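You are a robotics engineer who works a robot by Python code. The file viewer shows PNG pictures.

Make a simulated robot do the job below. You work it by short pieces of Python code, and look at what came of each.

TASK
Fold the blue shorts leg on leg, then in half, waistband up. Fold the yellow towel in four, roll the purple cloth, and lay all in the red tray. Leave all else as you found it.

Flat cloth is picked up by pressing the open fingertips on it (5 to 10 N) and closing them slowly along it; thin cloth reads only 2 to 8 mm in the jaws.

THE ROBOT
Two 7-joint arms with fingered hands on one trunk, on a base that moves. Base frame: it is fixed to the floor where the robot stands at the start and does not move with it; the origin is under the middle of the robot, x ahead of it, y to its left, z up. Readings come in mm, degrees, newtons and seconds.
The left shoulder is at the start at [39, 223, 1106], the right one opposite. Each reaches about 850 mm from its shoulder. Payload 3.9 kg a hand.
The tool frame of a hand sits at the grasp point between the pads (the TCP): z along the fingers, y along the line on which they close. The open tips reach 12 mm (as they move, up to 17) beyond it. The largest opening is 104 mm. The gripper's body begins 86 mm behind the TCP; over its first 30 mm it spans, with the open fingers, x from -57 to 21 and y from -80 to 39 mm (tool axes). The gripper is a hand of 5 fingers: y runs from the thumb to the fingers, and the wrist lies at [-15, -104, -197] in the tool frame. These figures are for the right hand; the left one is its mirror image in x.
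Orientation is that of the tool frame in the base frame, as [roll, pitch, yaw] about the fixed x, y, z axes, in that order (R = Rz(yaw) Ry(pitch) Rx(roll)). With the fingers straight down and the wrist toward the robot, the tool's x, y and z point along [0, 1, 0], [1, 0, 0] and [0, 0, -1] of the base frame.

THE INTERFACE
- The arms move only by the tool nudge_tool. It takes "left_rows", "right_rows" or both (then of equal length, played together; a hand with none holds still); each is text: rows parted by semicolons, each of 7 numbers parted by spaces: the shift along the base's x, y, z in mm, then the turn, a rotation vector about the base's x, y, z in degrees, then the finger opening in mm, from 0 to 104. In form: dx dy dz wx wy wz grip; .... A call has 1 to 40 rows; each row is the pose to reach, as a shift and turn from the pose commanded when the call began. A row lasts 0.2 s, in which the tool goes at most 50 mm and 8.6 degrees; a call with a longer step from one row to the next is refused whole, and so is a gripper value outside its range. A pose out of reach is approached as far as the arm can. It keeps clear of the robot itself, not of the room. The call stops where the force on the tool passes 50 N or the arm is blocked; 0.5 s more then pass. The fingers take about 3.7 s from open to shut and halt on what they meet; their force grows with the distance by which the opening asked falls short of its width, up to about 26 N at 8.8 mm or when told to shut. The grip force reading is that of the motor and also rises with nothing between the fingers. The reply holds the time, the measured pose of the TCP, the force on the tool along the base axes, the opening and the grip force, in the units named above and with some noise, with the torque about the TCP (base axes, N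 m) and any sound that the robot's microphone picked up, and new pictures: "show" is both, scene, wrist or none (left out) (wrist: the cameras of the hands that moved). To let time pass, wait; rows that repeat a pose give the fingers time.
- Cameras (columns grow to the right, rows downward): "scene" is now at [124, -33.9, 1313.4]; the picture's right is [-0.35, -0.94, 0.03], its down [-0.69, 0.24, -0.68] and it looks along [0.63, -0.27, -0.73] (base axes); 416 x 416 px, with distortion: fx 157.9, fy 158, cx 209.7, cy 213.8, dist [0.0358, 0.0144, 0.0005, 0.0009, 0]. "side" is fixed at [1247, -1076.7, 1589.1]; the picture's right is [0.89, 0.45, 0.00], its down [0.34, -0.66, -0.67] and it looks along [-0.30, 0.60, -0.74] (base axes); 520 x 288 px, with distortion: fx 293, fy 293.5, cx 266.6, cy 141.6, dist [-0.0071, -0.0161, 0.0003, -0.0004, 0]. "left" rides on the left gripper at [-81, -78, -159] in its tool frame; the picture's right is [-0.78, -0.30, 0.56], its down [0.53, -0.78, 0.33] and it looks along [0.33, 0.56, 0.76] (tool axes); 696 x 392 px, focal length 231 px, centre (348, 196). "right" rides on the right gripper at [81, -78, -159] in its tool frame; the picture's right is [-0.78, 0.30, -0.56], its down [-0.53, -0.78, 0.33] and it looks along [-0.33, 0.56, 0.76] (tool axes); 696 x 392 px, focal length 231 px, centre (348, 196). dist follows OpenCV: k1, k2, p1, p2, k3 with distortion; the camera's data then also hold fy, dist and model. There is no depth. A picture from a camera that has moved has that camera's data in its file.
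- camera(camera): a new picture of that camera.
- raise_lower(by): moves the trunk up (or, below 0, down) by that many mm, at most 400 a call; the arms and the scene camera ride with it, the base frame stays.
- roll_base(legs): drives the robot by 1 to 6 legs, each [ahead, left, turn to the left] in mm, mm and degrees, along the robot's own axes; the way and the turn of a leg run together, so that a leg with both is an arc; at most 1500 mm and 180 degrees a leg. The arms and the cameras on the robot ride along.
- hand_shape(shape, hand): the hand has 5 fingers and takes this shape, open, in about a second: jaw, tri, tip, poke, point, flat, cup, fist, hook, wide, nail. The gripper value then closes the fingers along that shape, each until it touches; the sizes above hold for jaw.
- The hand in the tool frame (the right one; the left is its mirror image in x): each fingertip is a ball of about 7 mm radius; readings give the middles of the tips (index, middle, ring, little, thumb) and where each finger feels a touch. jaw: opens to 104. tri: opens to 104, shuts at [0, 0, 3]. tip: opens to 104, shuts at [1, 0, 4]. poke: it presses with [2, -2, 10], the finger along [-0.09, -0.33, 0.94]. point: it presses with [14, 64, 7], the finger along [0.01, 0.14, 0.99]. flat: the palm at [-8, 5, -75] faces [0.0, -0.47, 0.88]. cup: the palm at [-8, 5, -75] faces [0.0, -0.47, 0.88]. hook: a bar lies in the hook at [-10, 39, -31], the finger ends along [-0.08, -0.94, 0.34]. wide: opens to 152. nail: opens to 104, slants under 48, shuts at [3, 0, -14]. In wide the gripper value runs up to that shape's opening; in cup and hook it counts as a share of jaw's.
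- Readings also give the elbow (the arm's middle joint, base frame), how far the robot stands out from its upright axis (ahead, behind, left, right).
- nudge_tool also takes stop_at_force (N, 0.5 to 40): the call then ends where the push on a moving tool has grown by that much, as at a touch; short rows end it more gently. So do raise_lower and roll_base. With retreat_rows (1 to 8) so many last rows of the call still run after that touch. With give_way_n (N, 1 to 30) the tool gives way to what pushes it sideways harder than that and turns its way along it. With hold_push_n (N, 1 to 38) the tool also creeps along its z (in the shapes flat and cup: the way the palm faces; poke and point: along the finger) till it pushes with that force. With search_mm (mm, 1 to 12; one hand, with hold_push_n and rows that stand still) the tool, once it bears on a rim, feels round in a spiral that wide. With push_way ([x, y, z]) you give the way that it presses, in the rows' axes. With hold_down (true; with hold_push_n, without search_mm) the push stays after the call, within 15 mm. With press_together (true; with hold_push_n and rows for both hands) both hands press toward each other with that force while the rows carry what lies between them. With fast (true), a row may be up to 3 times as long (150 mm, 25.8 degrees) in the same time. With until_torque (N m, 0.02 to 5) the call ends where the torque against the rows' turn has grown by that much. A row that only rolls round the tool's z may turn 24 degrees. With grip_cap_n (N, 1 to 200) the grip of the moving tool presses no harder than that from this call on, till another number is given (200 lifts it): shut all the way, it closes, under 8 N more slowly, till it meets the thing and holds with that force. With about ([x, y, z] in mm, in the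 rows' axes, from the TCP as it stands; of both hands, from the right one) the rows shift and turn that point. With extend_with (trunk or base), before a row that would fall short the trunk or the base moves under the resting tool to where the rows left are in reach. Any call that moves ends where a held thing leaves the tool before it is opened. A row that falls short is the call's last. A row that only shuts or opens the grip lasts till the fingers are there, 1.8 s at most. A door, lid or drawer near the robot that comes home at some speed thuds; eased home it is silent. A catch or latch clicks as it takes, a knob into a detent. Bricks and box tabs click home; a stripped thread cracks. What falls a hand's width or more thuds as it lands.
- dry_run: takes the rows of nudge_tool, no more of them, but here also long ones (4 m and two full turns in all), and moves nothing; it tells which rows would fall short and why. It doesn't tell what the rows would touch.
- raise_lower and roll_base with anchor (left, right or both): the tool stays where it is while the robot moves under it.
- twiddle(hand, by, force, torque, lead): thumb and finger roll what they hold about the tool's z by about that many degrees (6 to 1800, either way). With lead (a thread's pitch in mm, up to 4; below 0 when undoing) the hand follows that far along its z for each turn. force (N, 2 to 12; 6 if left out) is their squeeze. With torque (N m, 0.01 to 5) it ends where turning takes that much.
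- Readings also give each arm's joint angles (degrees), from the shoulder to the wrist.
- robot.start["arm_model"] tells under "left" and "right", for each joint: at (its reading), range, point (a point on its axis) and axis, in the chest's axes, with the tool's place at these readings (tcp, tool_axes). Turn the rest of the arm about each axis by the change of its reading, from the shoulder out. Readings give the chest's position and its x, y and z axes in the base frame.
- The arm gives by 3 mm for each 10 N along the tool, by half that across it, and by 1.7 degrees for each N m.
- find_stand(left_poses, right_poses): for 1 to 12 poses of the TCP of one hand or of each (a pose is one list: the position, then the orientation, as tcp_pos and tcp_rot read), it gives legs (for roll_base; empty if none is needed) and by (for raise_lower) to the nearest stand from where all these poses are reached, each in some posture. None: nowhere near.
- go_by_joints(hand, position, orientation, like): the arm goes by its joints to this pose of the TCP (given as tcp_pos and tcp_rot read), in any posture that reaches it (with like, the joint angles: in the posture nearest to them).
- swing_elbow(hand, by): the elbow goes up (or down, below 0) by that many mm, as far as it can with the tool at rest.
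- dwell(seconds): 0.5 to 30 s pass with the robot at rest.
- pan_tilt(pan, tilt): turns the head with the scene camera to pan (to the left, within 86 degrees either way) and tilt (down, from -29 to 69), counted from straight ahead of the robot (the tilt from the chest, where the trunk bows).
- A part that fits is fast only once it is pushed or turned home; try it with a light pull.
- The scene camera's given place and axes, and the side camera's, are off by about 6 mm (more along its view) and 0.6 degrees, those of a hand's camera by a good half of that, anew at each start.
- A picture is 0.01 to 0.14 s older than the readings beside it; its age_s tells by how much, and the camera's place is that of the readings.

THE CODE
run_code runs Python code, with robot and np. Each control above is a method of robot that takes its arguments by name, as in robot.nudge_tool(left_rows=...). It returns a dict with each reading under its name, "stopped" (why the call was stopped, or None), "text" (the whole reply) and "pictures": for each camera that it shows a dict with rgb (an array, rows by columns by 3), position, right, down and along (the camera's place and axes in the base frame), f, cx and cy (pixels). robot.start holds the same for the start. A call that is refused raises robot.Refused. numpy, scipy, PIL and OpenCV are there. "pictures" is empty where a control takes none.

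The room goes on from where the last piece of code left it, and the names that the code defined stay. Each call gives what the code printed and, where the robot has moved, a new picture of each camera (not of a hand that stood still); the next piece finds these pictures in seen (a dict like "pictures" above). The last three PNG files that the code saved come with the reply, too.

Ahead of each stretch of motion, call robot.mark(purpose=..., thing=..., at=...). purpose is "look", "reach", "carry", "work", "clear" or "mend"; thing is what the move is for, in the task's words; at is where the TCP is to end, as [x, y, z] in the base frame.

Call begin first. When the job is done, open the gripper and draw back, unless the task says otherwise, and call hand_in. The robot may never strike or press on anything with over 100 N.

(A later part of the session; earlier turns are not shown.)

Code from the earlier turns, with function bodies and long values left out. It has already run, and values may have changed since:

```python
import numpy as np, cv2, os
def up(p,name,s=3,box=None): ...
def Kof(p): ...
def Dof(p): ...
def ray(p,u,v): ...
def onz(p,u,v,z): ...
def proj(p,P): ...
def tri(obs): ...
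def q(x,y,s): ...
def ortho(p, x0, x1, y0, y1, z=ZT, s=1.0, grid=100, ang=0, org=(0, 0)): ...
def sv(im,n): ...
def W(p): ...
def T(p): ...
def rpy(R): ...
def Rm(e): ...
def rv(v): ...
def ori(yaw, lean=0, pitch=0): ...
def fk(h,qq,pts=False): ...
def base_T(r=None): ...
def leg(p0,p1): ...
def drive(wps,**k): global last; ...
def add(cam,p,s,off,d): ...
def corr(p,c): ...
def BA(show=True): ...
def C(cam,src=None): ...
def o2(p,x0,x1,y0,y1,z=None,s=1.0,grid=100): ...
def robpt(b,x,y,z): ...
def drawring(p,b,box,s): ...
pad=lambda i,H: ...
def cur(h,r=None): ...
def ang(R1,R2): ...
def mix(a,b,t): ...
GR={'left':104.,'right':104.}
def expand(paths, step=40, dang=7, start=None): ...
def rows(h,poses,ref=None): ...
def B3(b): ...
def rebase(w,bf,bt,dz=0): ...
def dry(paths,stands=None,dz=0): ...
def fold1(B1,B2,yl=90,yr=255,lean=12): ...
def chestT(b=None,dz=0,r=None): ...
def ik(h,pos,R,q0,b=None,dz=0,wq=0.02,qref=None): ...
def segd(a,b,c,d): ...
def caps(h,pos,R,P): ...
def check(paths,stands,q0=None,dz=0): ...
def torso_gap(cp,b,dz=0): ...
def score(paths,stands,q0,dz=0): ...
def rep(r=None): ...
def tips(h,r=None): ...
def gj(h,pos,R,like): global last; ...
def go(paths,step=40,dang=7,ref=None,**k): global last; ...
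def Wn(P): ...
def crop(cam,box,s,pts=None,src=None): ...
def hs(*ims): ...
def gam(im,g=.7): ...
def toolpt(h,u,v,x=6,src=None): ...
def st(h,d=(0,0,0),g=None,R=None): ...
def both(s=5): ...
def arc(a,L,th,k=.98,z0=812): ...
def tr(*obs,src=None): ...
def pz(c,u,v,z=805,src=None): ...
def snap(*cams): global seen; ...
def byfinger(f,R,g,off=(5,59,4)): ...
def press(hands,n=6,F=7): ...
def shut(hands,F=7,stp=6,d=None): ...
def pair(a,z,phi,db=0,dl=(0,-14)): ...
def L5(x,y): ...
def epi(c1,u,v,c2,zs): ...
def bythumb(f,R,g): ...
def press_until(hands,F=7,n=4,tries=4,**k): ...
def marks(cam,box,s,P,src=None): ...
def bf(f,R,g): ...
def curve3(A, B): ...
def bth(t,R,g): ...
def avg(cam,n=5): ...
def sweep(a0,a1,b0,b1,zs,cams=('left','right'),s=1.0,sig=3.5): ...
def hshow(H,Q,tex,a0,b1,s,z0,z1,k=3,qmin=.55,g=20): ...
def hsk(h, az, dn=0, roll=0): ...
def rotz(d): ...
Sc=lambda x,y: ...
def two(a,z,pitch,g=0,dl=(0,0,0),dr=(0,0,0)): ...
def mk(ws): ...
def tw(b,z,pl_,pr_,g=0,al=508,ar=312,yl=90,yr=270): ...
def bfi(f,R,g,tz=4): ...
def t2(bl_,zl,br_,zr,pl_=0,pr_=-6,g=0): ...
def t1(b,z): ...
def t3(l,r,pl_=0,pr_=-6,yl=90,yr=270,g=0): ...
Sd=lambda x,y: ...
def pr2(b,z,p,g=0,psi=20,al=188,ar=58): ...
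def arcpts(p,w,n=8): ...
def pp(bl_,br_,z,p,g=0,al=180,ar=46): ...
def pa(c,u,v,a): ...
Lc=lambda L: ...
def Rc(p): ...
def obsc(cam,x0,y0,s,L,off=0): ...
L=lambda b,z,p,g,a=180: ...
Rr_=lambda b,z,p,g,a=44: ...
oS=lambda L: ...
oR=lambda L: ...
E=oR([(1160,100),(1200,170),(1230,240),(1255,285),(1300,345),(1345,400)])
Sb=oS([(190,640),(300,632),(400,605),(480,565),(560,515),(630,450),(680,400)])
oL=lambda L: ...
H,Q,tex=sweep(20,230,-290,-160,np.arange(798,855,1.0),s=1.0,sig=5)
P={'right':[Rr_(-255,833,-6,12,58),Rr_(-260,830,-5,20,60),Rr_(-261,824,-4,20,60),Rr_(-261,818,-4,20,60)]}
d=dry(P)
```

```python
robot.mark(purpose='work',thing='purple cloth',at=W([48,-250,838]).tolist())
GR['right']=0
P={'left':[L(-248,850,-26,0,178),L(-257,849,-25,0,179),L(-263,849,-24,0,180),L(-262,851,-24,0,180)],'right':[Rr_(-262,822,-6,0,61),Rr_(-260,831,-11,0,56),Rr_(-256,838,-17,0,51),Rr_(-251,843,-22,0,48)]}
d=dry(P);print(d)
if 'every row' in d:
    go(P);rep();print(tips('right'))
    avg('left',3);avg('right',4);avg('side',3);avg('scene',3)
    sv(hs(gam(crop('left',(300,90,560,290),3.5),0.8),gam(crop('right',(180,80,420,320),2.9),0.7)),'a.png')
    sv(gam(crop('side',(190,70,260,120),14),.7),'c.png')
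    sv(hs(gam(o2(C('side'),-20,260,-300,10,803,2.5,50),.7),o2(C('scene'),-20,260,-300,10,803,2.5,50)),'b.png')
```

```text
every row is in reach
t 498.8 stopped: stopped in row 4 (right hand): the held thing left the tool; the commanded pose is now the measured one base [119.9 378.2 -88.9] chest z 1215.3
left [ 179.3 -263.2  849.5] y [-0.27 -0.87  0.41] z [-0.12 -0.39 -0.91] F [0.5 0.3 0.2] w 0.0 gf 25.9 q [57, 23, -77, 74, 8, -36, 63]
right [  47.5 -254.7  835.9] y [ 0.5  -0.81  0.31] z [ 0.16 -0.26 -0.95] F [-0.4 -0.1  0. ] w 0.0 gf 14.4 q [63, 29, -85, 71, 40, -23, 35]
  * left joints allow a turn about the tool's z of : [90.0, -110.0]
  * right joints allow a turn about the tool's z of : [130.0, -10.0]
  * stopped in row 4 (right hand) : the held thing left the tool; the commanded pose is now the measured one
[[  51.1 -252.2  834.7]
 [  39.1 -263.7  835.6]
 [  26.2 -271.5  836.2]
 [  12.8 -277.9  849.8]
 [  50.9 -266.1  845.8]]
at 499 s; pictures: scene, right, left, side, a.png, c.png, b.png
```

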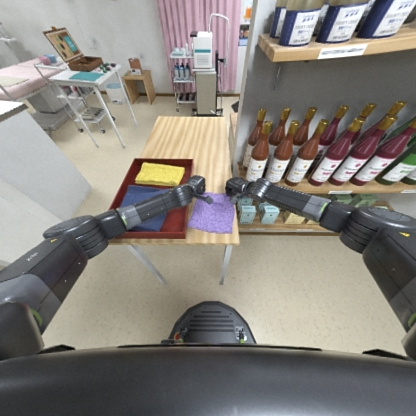

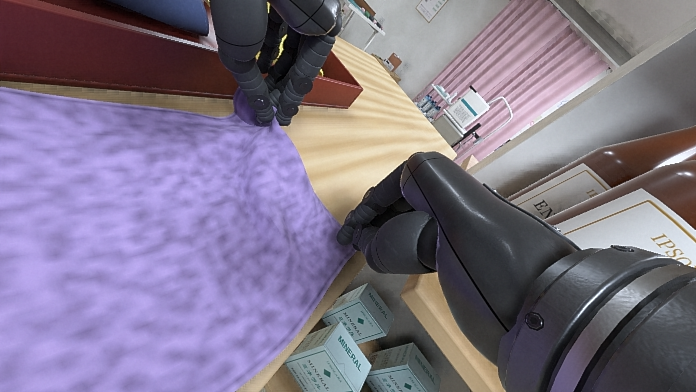

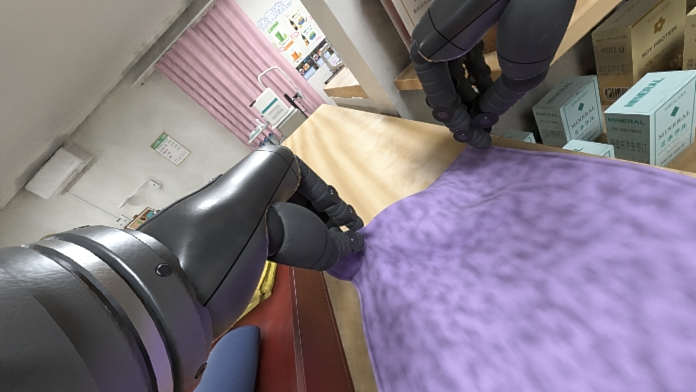

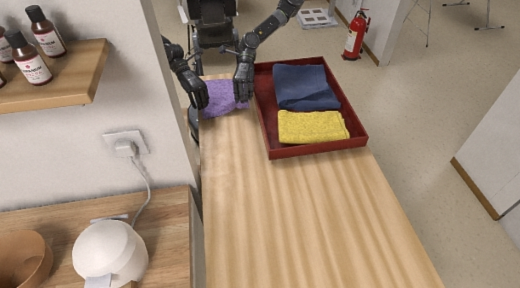

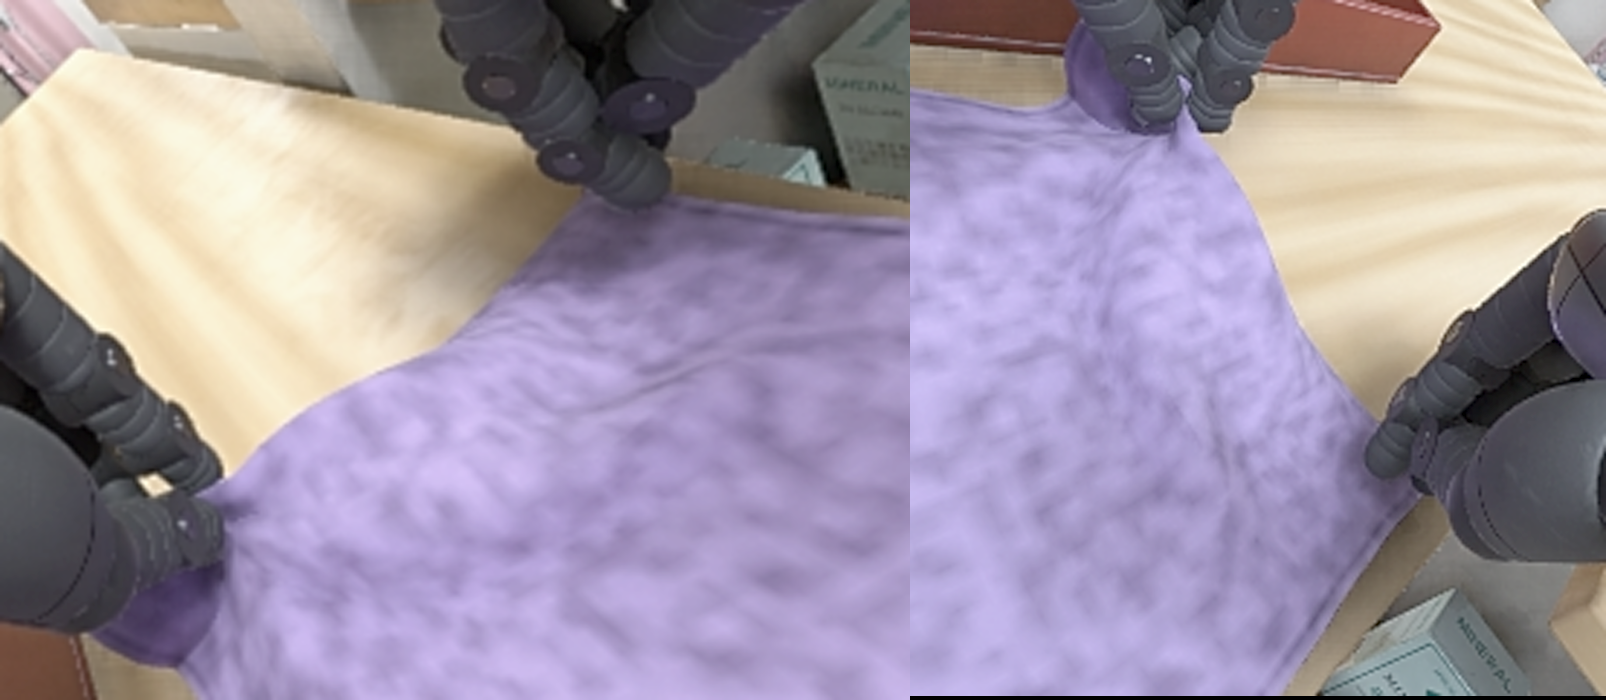

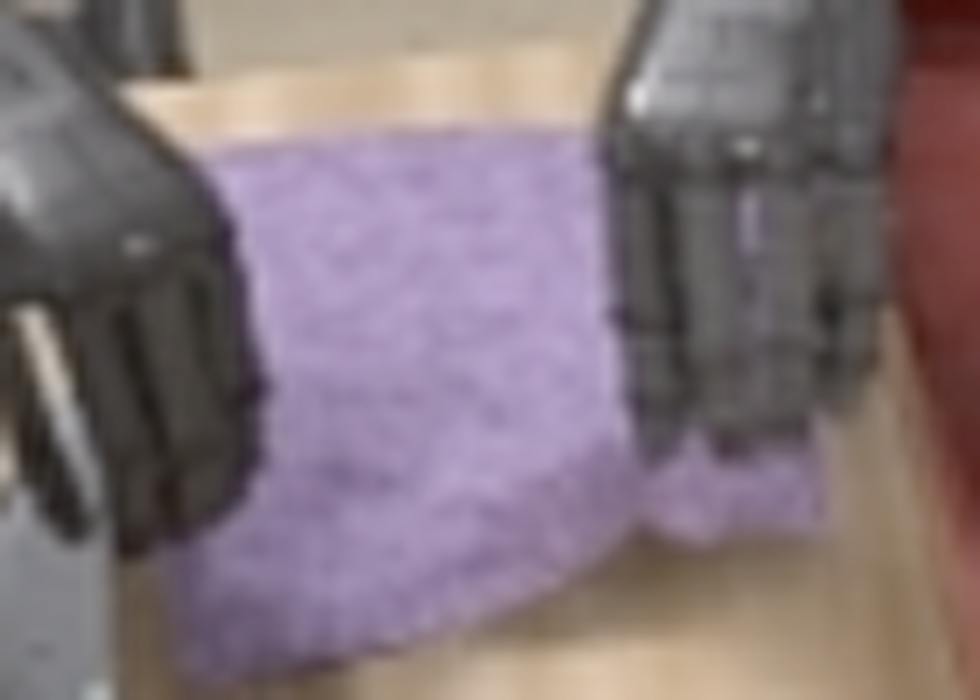

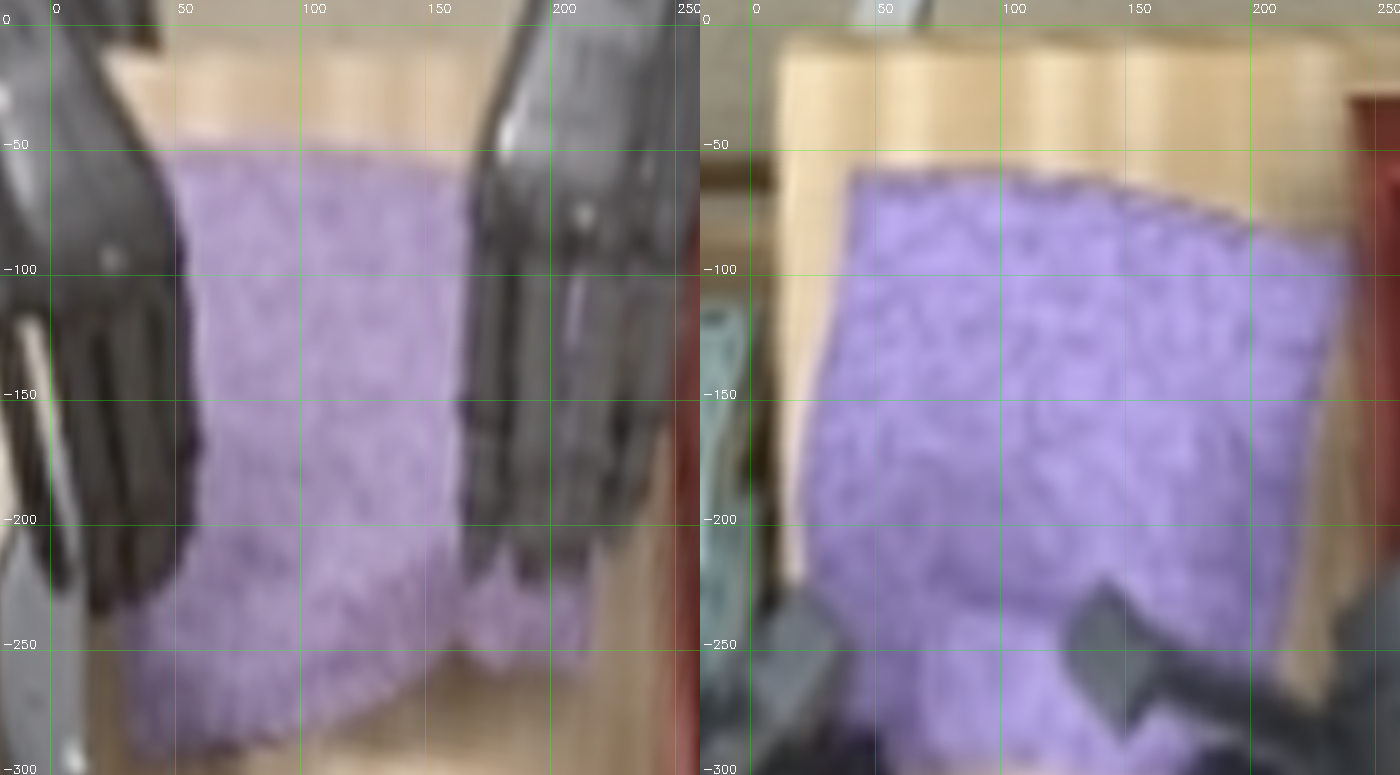

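```python
oL=lambda L:obsc('left',300,90,3.5,L);oR=lambda L:obsc('right',180,80,2.9,L,910)
print('L',[pz(*o,804).tolist() for o in oL([(585,195),(540,250),(500,297),(470,330),(680,200),(800,210)])])
print('R',[pz(*o,804).tolist() for o in oR([(1300,330),(1335,385),(1375,425),(1410,505),(1340,610)])])
print('S',[pz(*o,804).tolist() for o in oS([(190,688),(300,672),(400,650),(170,560)])])
H,Q,tex=sweep(10,230,-310,-180,np.arange(798,855,1.0),s=1.0,sig=5)
sv(hshow(H,Q,tex,10,-180,1.0,798,850,k=4,qmin=.4,g=10),'a.png')
```

```text
L [[35.0, -305.3, 804.0], [56.9, -300.3, 804.0], [75.5, -296.7, 804.0], [88.6, -294.7, 804.0], [28.7, -276.7, 804.0], [23.5, -247.4, 804.0]]
R [[104.3, -294.1, 804.0], [79.8, -291.6, 804.0], [59.6, -296.3, 804.0], [29.9, -285.8, 804.0], [22.1, -235.6, 804.0]]
S [[34.2, -293.4, 804.0], [64.1, -292.2, 804.0], [91.6, -288.1, 804.0], [30.3, -240.2, 804.0]]
at 499 s; pictures: a.png
```

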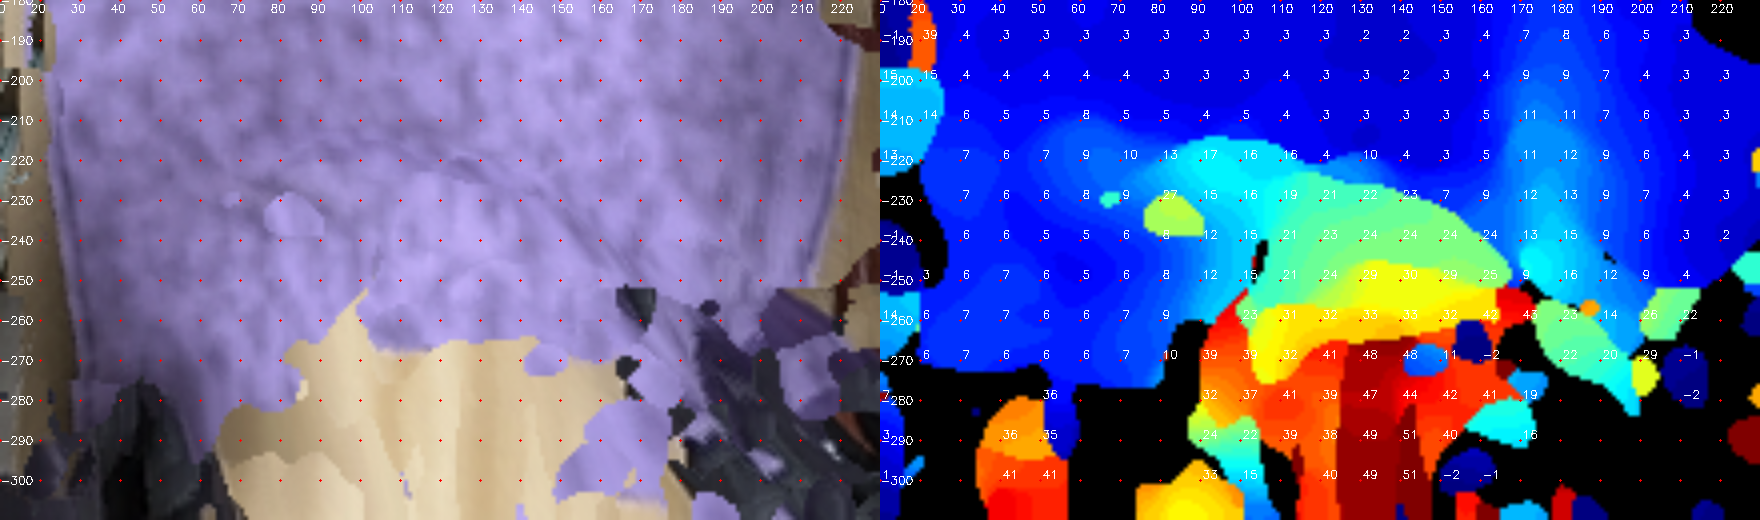

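```python
robot.mark(purpose='mend',thing='purple cloth',at=W([62,-276,813]).tolist())
P={'right':[Rr_(-262,836,-13,12,53),Rr_(-271,832,-7,22,59),Rr_(-276,825,-3,23,62),Rr_(-276,818,-3,23,62)]}
d=dry(P);print(d)
if 'every row' in d:
    go(P)
    ok=press_until(['right'],7)
    print(tips('right'))
    if ok:
        go({'right':[st('right',g=g) for g in (19,15,11,7,0,0,0)]},hold_push_n=7,grip_cap_n=12)
    rep();print(tips('right'))
    avg('left',3);avg('right',4)
    sv(hs(gam(crop('left',(380,90,560,230),5),0.8),gam(crop('right',(270,170,420,320),4.6),0.7)),'a.png')
```

```text
every row is in reach
pressed [7.1] [[62.5, -276.9, 813.6]] [23.3]
[[  77.6 -290.2  809.9]
 [  62.3 -298.4  810.9]
 [  48.7 -307.5  814.7]
 [  37.7 -315.9  826.1]
 [  52.  -259.9  809.5]]
t 503.9 stopped: None base [119.9 378.2 -88.9] chest z 1215.3
left [ 179.5 -262.7  849.9] y [-0.27 -0.87  0.41] z [-0.12 -0.39 -0.91] F [0.1 0.4 0.2] w 0.0 gf 26.3 q [57, 23, -77, 74, 8, -36, 63]
right [  63.2 -277.7  810.4] y [ 0.53 -0.85  0.06] z [ 0.03 -0.05 -1.  ] F [ 0.4 -0.1  6.7] w 9.6 gf 12.0 q [71, 15, -92, 48, 75, -31, 8]
  * left_mean force : [-0.23, 0.4, 0.21]
  * right_mean force : [0.3, 0.09, 5.67]
  * right joints allow a turn about the tool's z of : [0.0, 0.0]
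[[  73.1 -281.3  808.8]
 [  59.7 -293.4  807.7]
 [  43.4 -297.8  811.6]
 [  31.4 -307.   823. ]
 [  62.7 -272.7  810.5]]
at 504 s; pictures: scene, right, side, a.png
```

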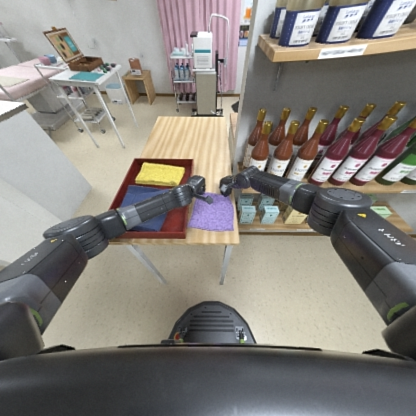

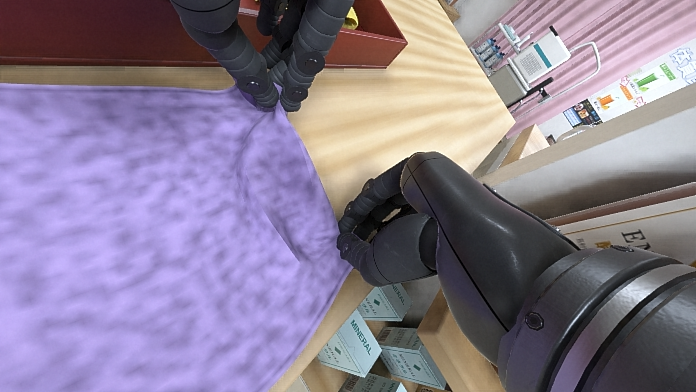

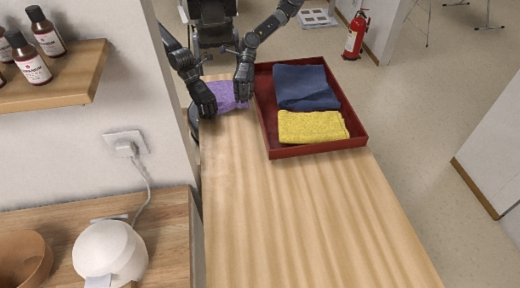

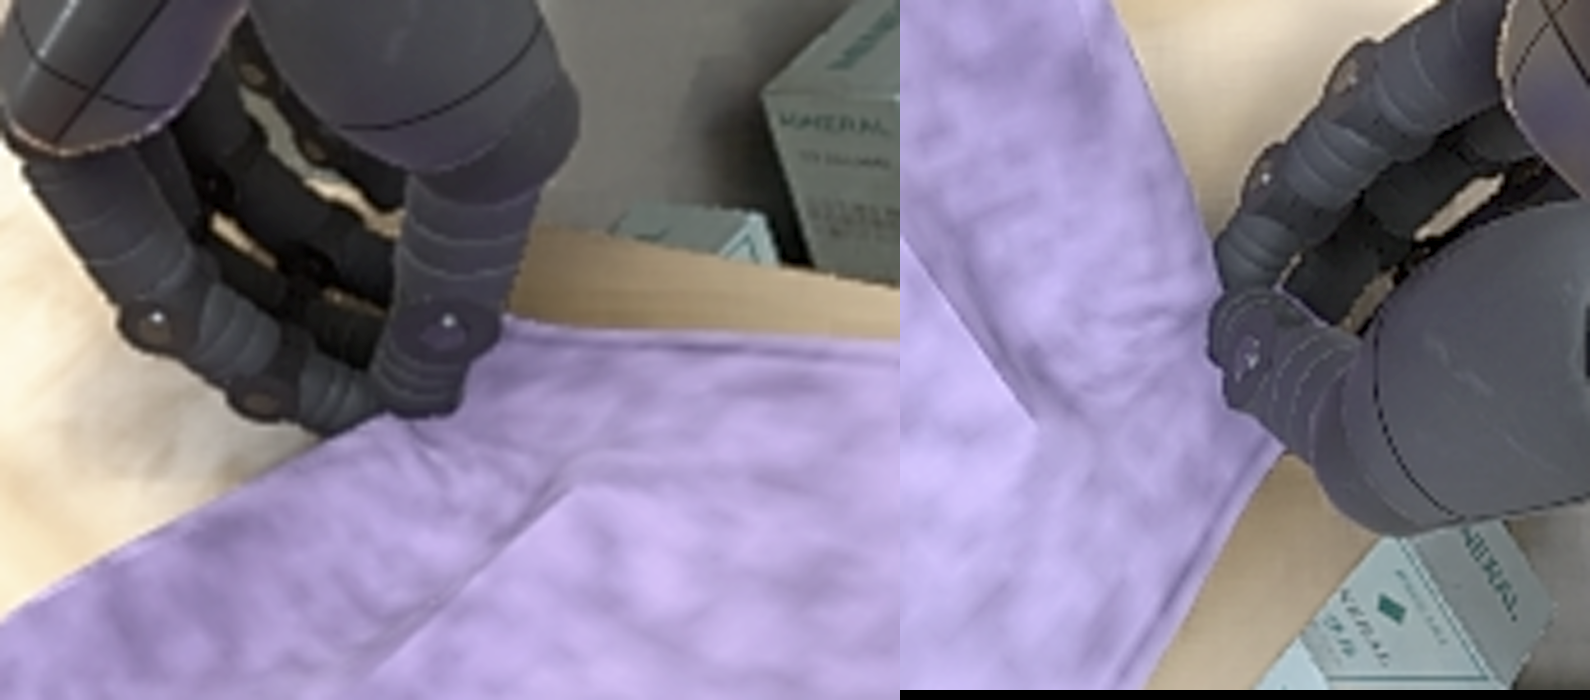

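```python
robot.mark(purpose='work',thing='purple cloth',at=W([52,-262,842]).tolist())
GR['right']=0
P={'right':[Rr_(-277,820,-4,0,62),Rr_(-274,829,-8,0,59),Rr_(-269,837,-12,0,56)]}
go(P);rep();print(tips('right'))
avg('left',3);avg('right',4);avg('side',3)
sv(hs(gam(crop('left',(300,90,560,290),3.5),0.8),gam(crop('right',(180,80,420,320),2.9),0.7)),'a.png')
sv(gam(crop('side',(190,70,260,120),14),.7),'c.png')
```

```text
t 505.6 stopped: None base [119.9 378.2 -88.9] chest z 1215.3
left [ 179.1 -262.9  849.7] y [-0.27 -0.87  0.41] z [-0.12 -0.39 -0.91] F [0.4 0.3 0.3] w 0.0 gf 26.5 q [57, 23, -77, 74, 8, -36, 63]
right [  54.2 -267.   833.3] y [ 0.52 -0.83  0.2 ] z [ 0.11 -0.17 -0.98] F [-0.1  0.5 -0.1] w 5.5 gf 12.1 q [70, 24, -92, 63, 58, -25, 24]
  * right joints allow a turn about the tool's z of : [110.0, 0.0]
[[  63.3 -270.4  831.7]
 [  50.1 -282.8  831.7]
 [  33.7 -284.4  834.7]
 [  20.5 -292.6  845.9]
 [  54.5 -263.3  832.5]]
at 506 s; pictures: scene, right, side, a.png, c.png
```

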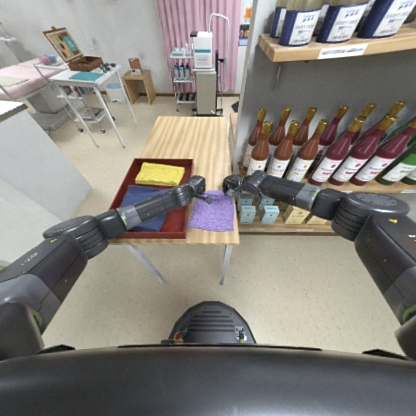

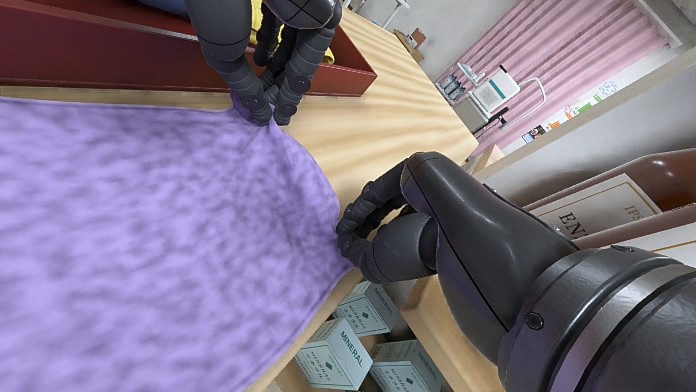

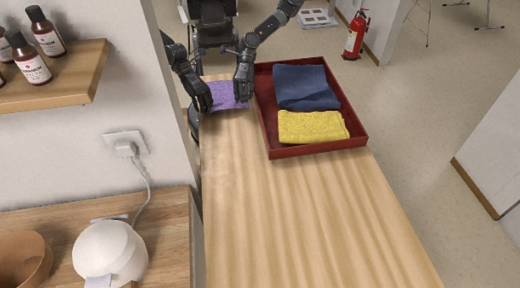

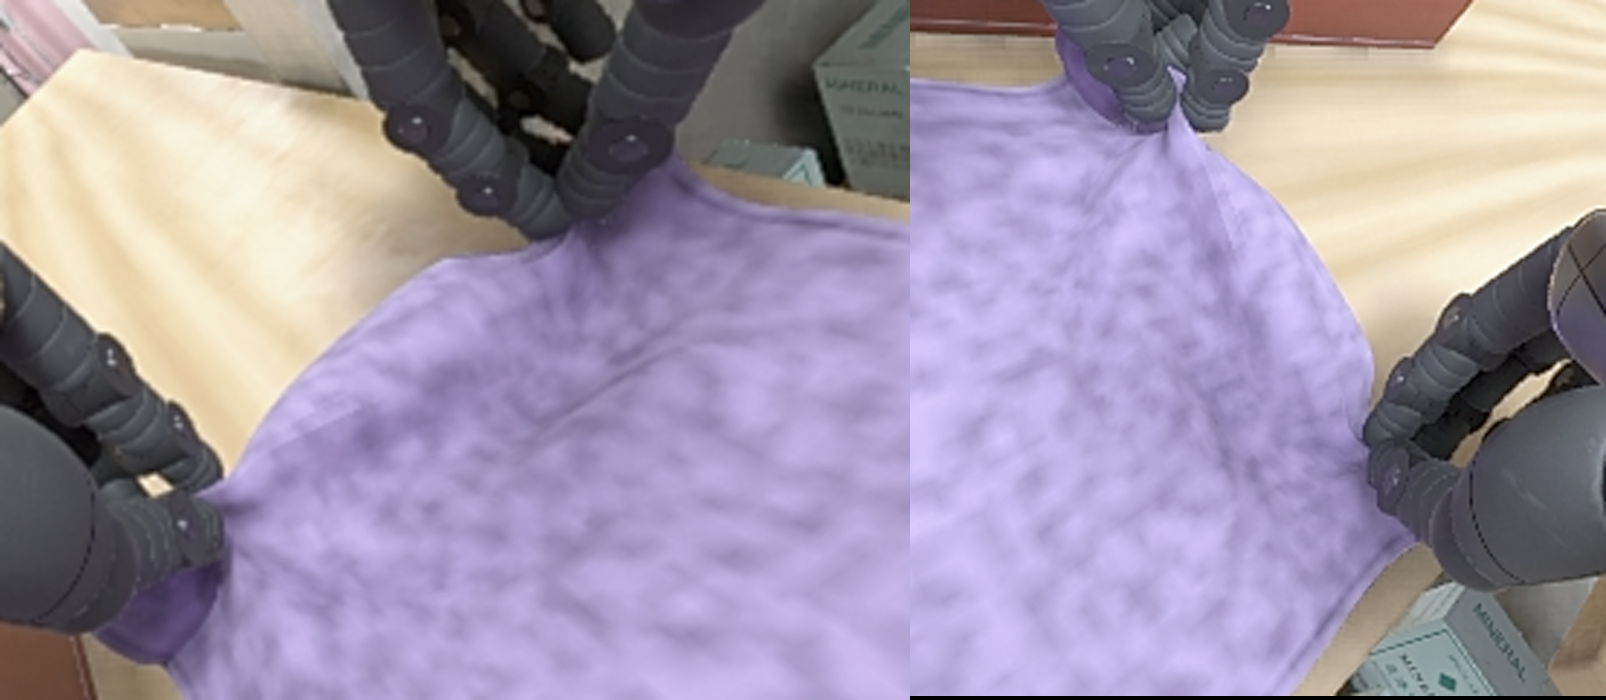

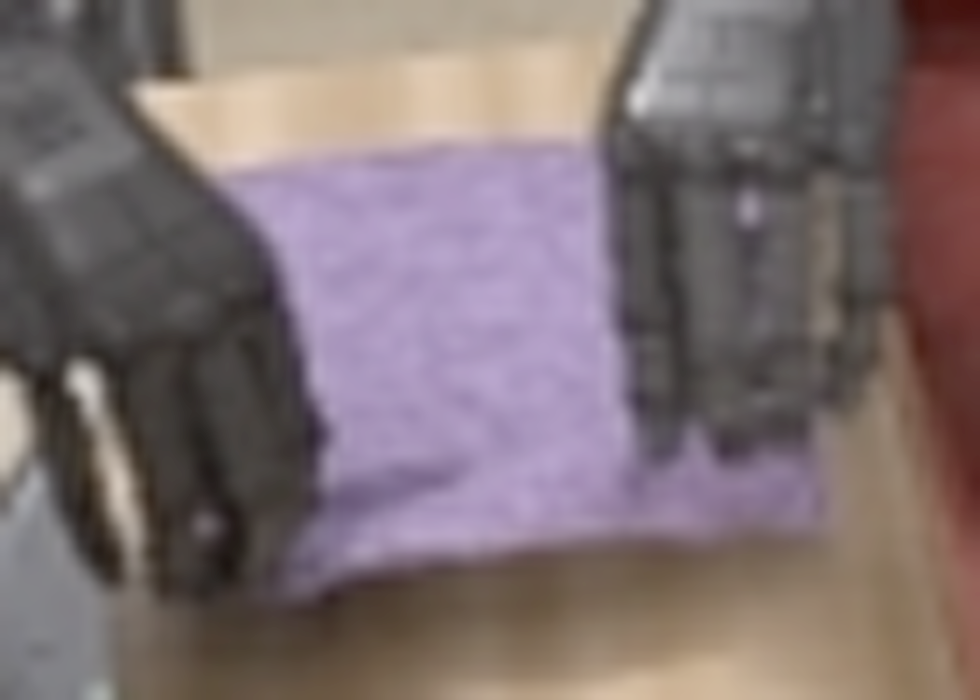

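```python
robot.mark(purpose='work',thing='purple cloth',at=W([48,-196,825]).tolist())
P=mk([pp(-262,-257,848,-19,0,180,51),pp(-255,-241,854,-25,0,180,48),pp(-237,-220,848,-30,0,180,47),pp(-221,-204,836,-34,0,180,47),pp(-212,-196,826,-36,0,180,47)])
P['left'][0]=L(-262,852,-25,0,180);P['left'][1]=L(-255,854,-27,0,180)
d=dry(P);print(d)
if 'every row' in d:
    go(P);rep();print(tips('left'),tips('right'))
    avg('left',3);avg('right',3);avg('side',4);avg('scene',4)
    sv(hs(gam(crop('left',(300,90,560,290),3.5),0.8),gam(crop('right',(180,80,420,320),2.9),0.7)),'a.png')
    sv(hs(gam(o2(C('side'),-20,260,-300,10,812,2.5,50),.7),o2(C('scene'),-20,260,-300,10,812,2.5,50)),'b.png')
```

```text
every row is in reach
t 508.1 stopped: None base [119.9 378.2 -88.9] chest z 1215.8
left [ 180.1 -211.5  826.1] y [-0.24 -0.78  0.58] z [-0.17 -0.56 -0.81] F [ 0.5 -0.2  1.2] w 0.0 gf 26.5 q [39, 26, -66, 84, -26, -34, 79]
right [  47.7 -195.9  825.4] y [ 0.43 -0.69  0.59] z [ 0.31 -0.5  -0.81] F [-0.3  0.4  0.2] w 5.2 gf 12.2 q [33, 32, -56, 86, -3, -14, 50]
  * left joints allow a turn about the tool's z of : [320.0, -100.0]
  * right joints allow a turn about the tool's z of : [70.0, -290.0]
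[[ 172.4 -217.   824.5]
 [ 191.4 -217.1  822.8]
 [ 206.4 -221.   825.5]
 [ 222.8 -219.3  836.6]
 [ 179.6 -206.1  818.7]] [[  56.8 -199.3  827. ]
 [  43.3 -211.4  828.6]
 [  26.6 -212.4  828.4]
 [  11.  -216.5  838.7]
 [  48.3 -192.7  823.4]]
at 508 s; pictures: scene, right, left, side, a.png, b.png
```

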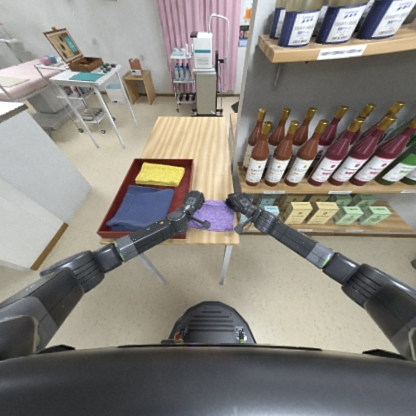

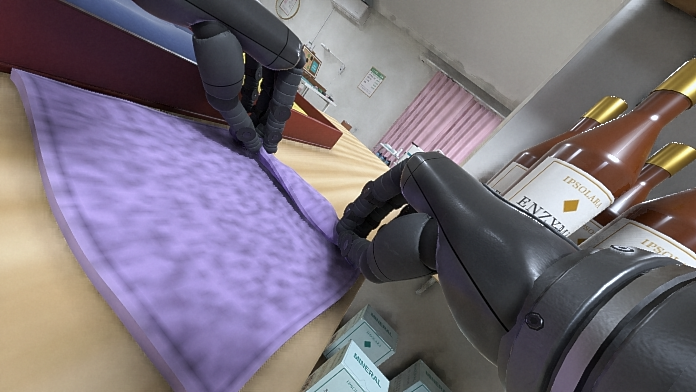

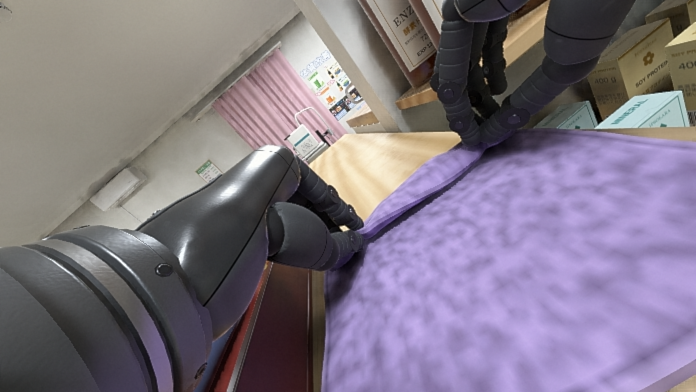

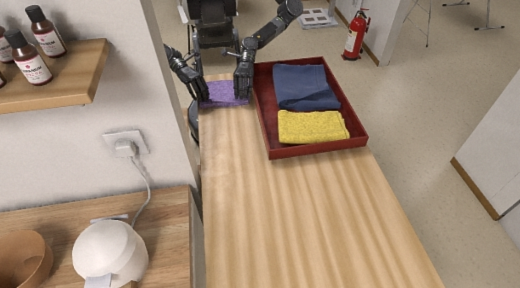

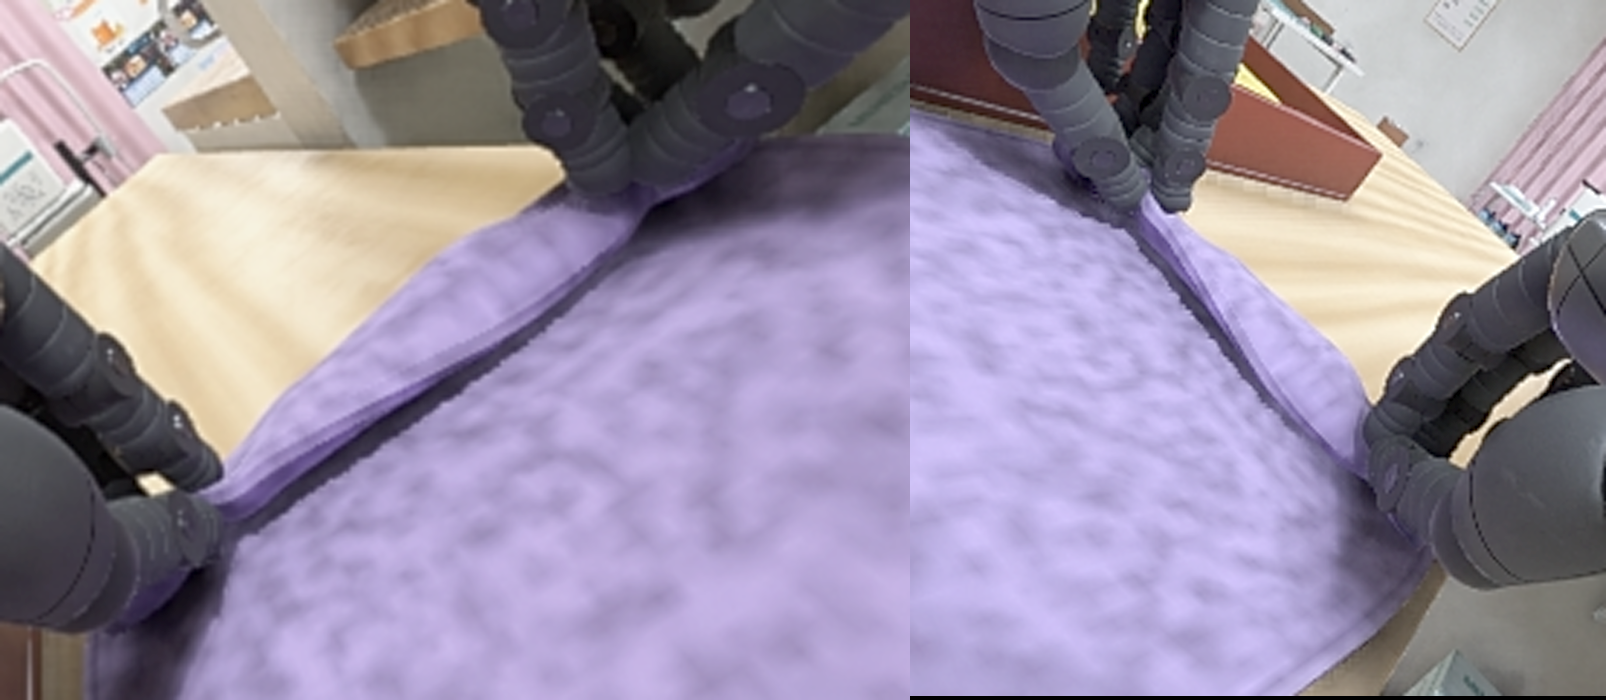

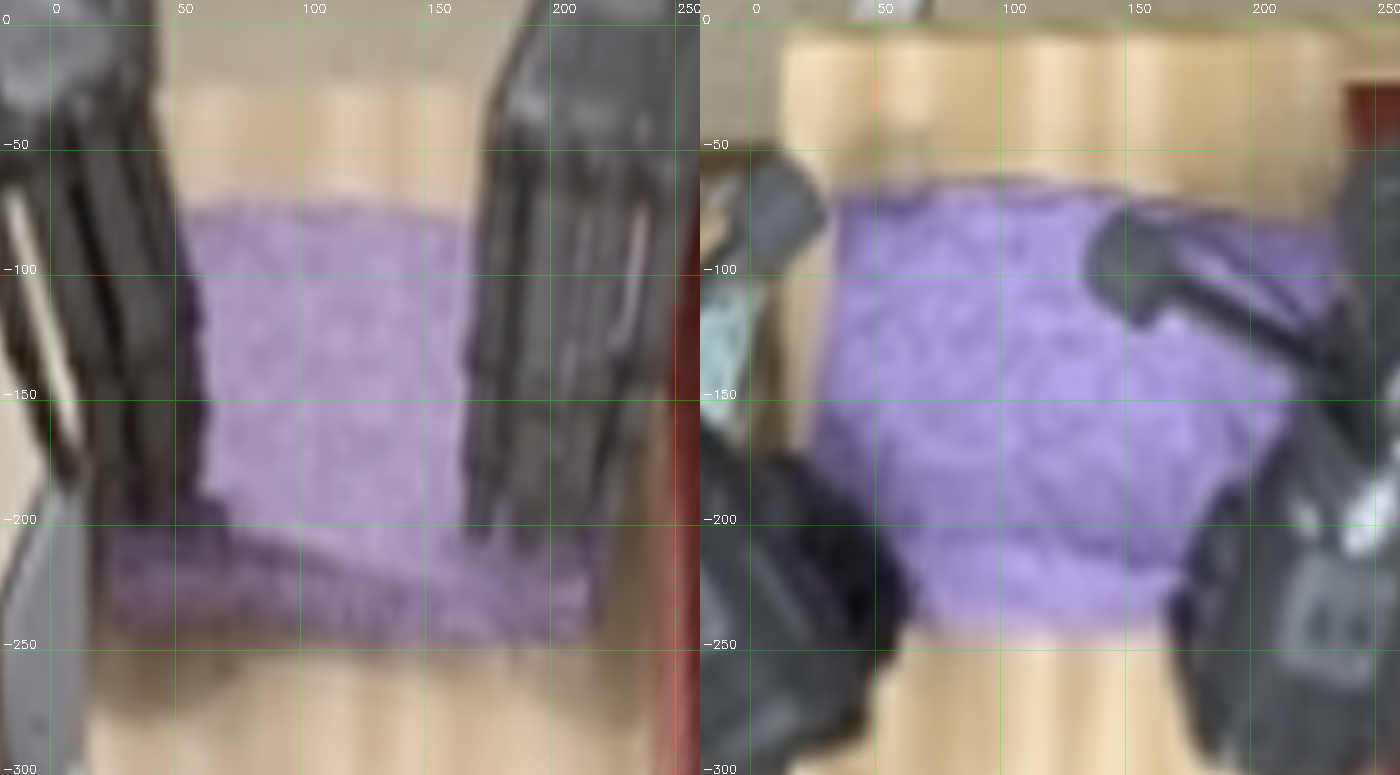

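```python
robot.mark(purpose='clear',thing='purple cloth',at=W([47,-170,850]).tolist())
P=mk([pp(-208,-193,826,-36,10,180,47),pp(-205,-190,828,-36,16,180,47),pp(-201,-186,830,-35,22,180,47),pp(-194,-180,834,-33,24,180,47),pp(-188,-175,842,-29,24,179,48),pp(-186,-174,850,-24,24,178,49)])
d=dry(P);print(d)
if 'every row' in d:
    go(P);rep();print(tips('left'),tips('right'))
    avg('left',3);avg('right',3);avg('side',4);avg('scene',4)
    sv(hs(gam(crop('left',(300,90,560,290),3.5),0.8),gam(crop('right',(180,80,420,320),2.9),0.7)),'a.png')
    sv(hs(gam(o2(C('side'),-20,260,-300,10,810,2.5,50),.7),o2(C('scene'),-20,260,-300,10,810,2.5,50)),'b.png')
```

```text
every row is in reach
t 510.1 stopped: None base [119.9 378.2 -88.9] chest z 1215.8
left [ 178.2 -186.1  850. ] y [-0.26 -0.87  0.41] z [-0.12 -0.39 -0.91] F [0.5 0.4 0. ] w 24.4 gf 0.1 q [48, 29, -72, 94, 0, -47, 65]
right [  49.3 -173.6  849.5] y [ 0.49 -0.77  0.41] z [ 0.22 -0.35 -0.91] F [-0.2  0.3 -0.1] w 23.7 gf 0.1 q [46, 38, -70, 95, 16, -30, 46]
  * left joints allow a turn about the tool's z of : [330.0, -170.0]
  * right joints allow a turn about the tool's z of : [200.0, -310.0]
[[ 166.3 -202.8  854. ]
 [ 183.4 -208.   853. ]
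 [ 199.8 -211.2  857.9]
 [ 215.  -212.3  869.1]
 [ 183.1 -169.9  839.1]] [[  64.3 -186.9  854. ]
 [  49.9 -195.3  853. ]
 [  35.  -203.6  858. ]
 [  21.7 -209.   869.7]
 [  40.3 -159.9  838.6]]
at 510 s; pictures: scene, right, left, side, a.png, b.png
```

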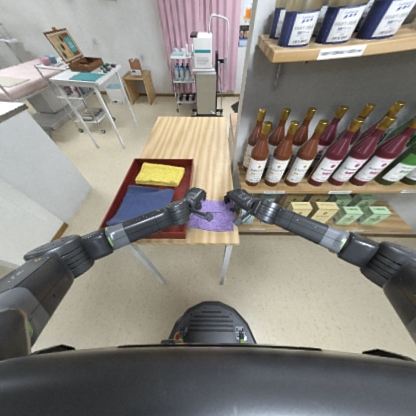

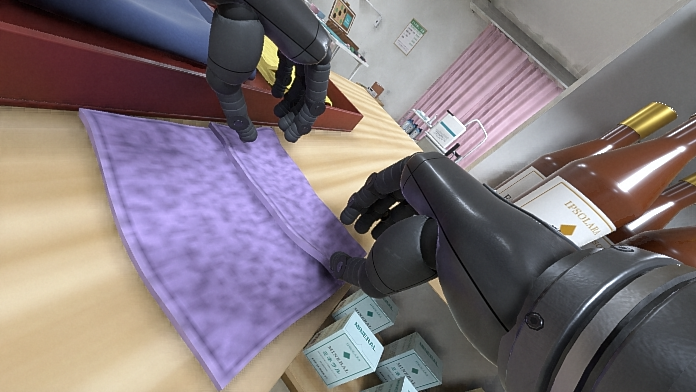

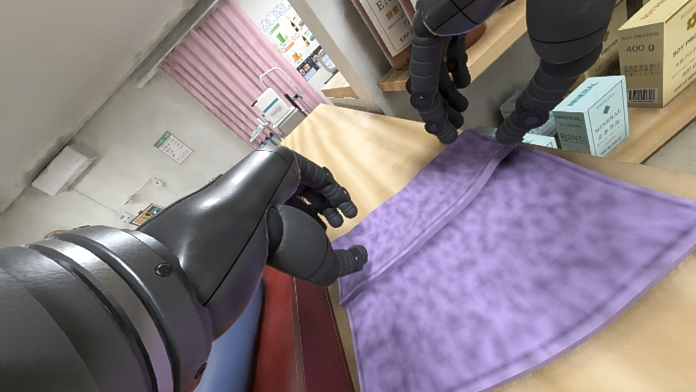

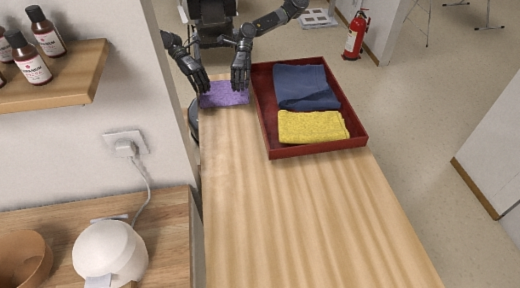

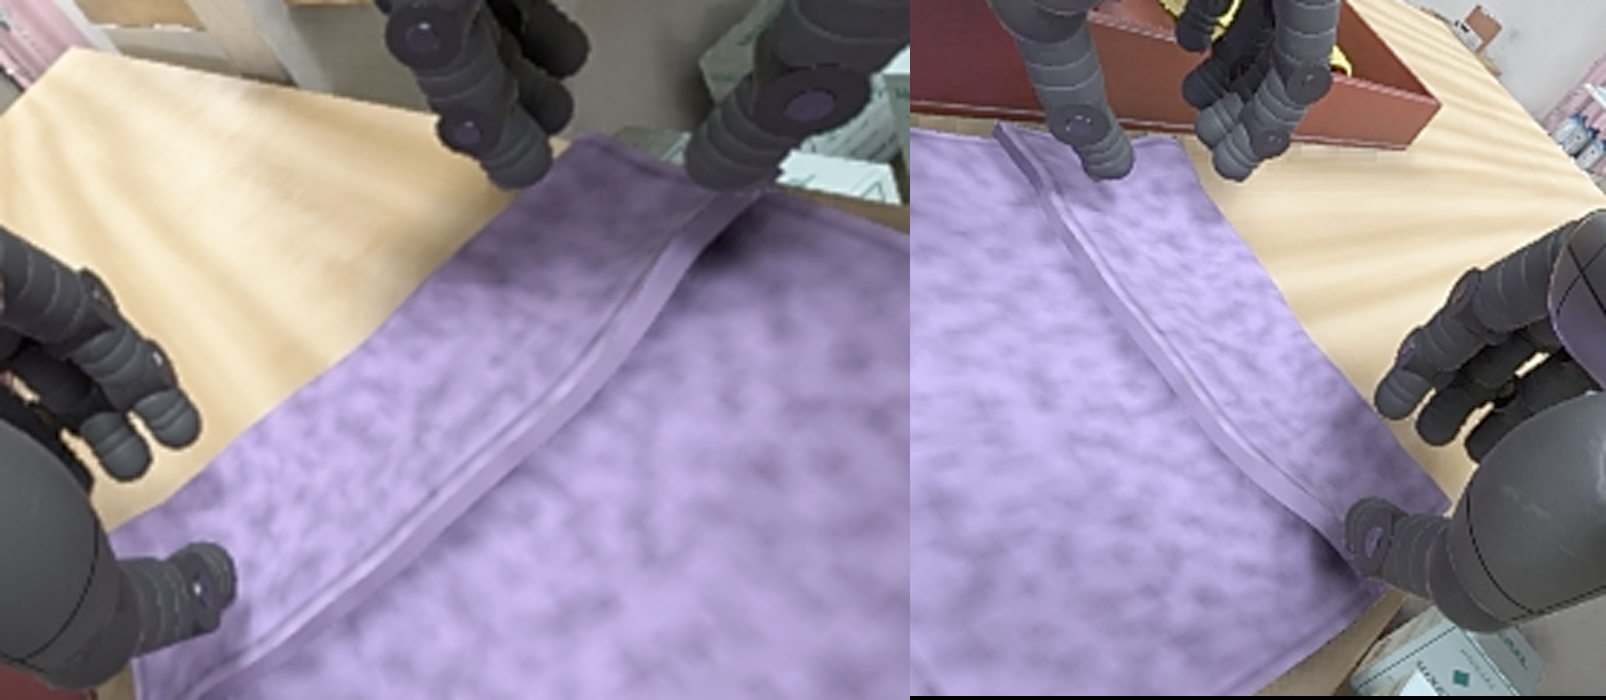

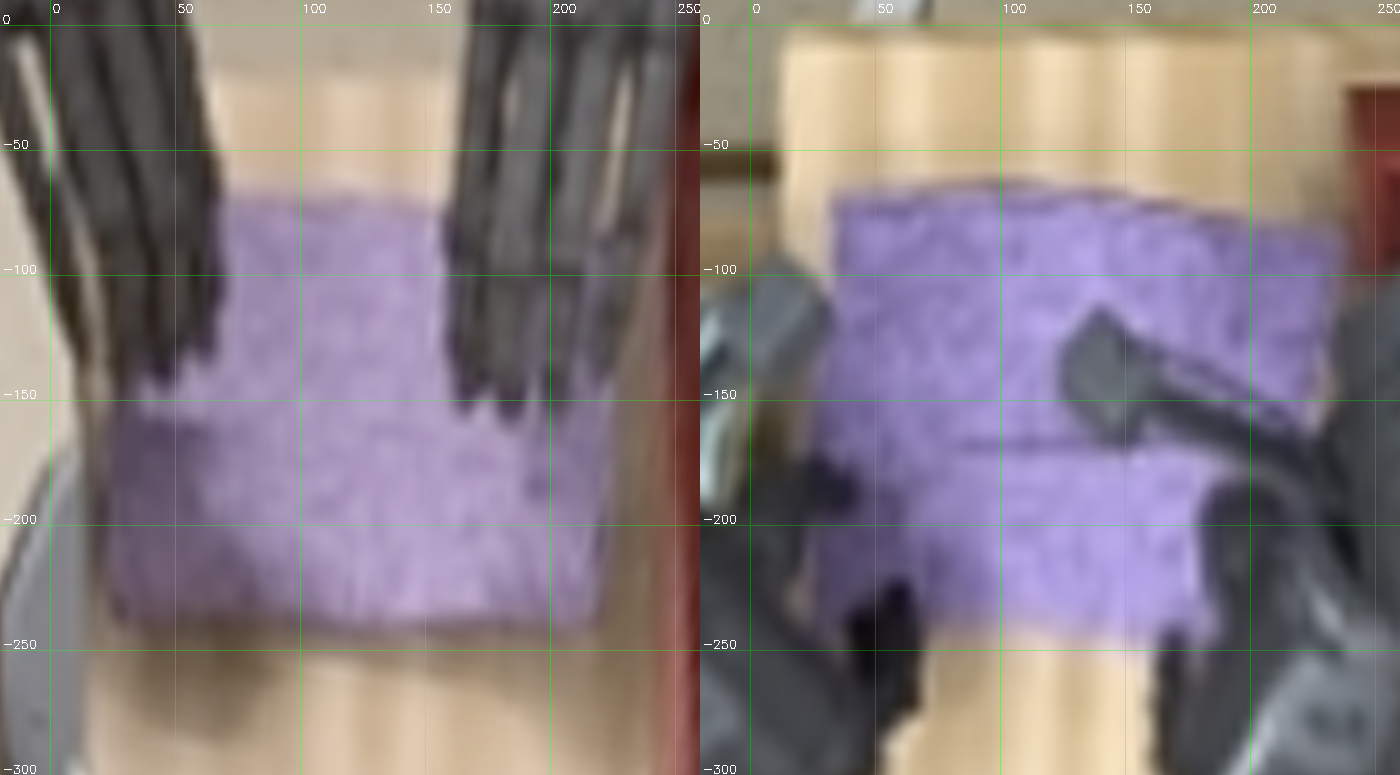

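```python
avg('left',5);avg('right',5)
H,Q,tex=sweep(10,240,-260,-110,np.arange(798,845,1.0),s=1.0,sig=4)
sv(hshow(H,Q,tex,10,-110,1.0,798,835,k=4,qmin=.4,g=10),'a.png')
sv(hs(gam(crop('left',(420,100,560,220),6),0.6),gam(crop('right',(290,210,390,310),7),0.6)),'b.png')
sv(hs(gam(crop('left',(320,220,400,320),7),0.6),gam(crop('right',(190,105,310,185),8),0.7)),'c.png')
```

```text
at 510 s; pictures: a.png, b.png, c.png
```

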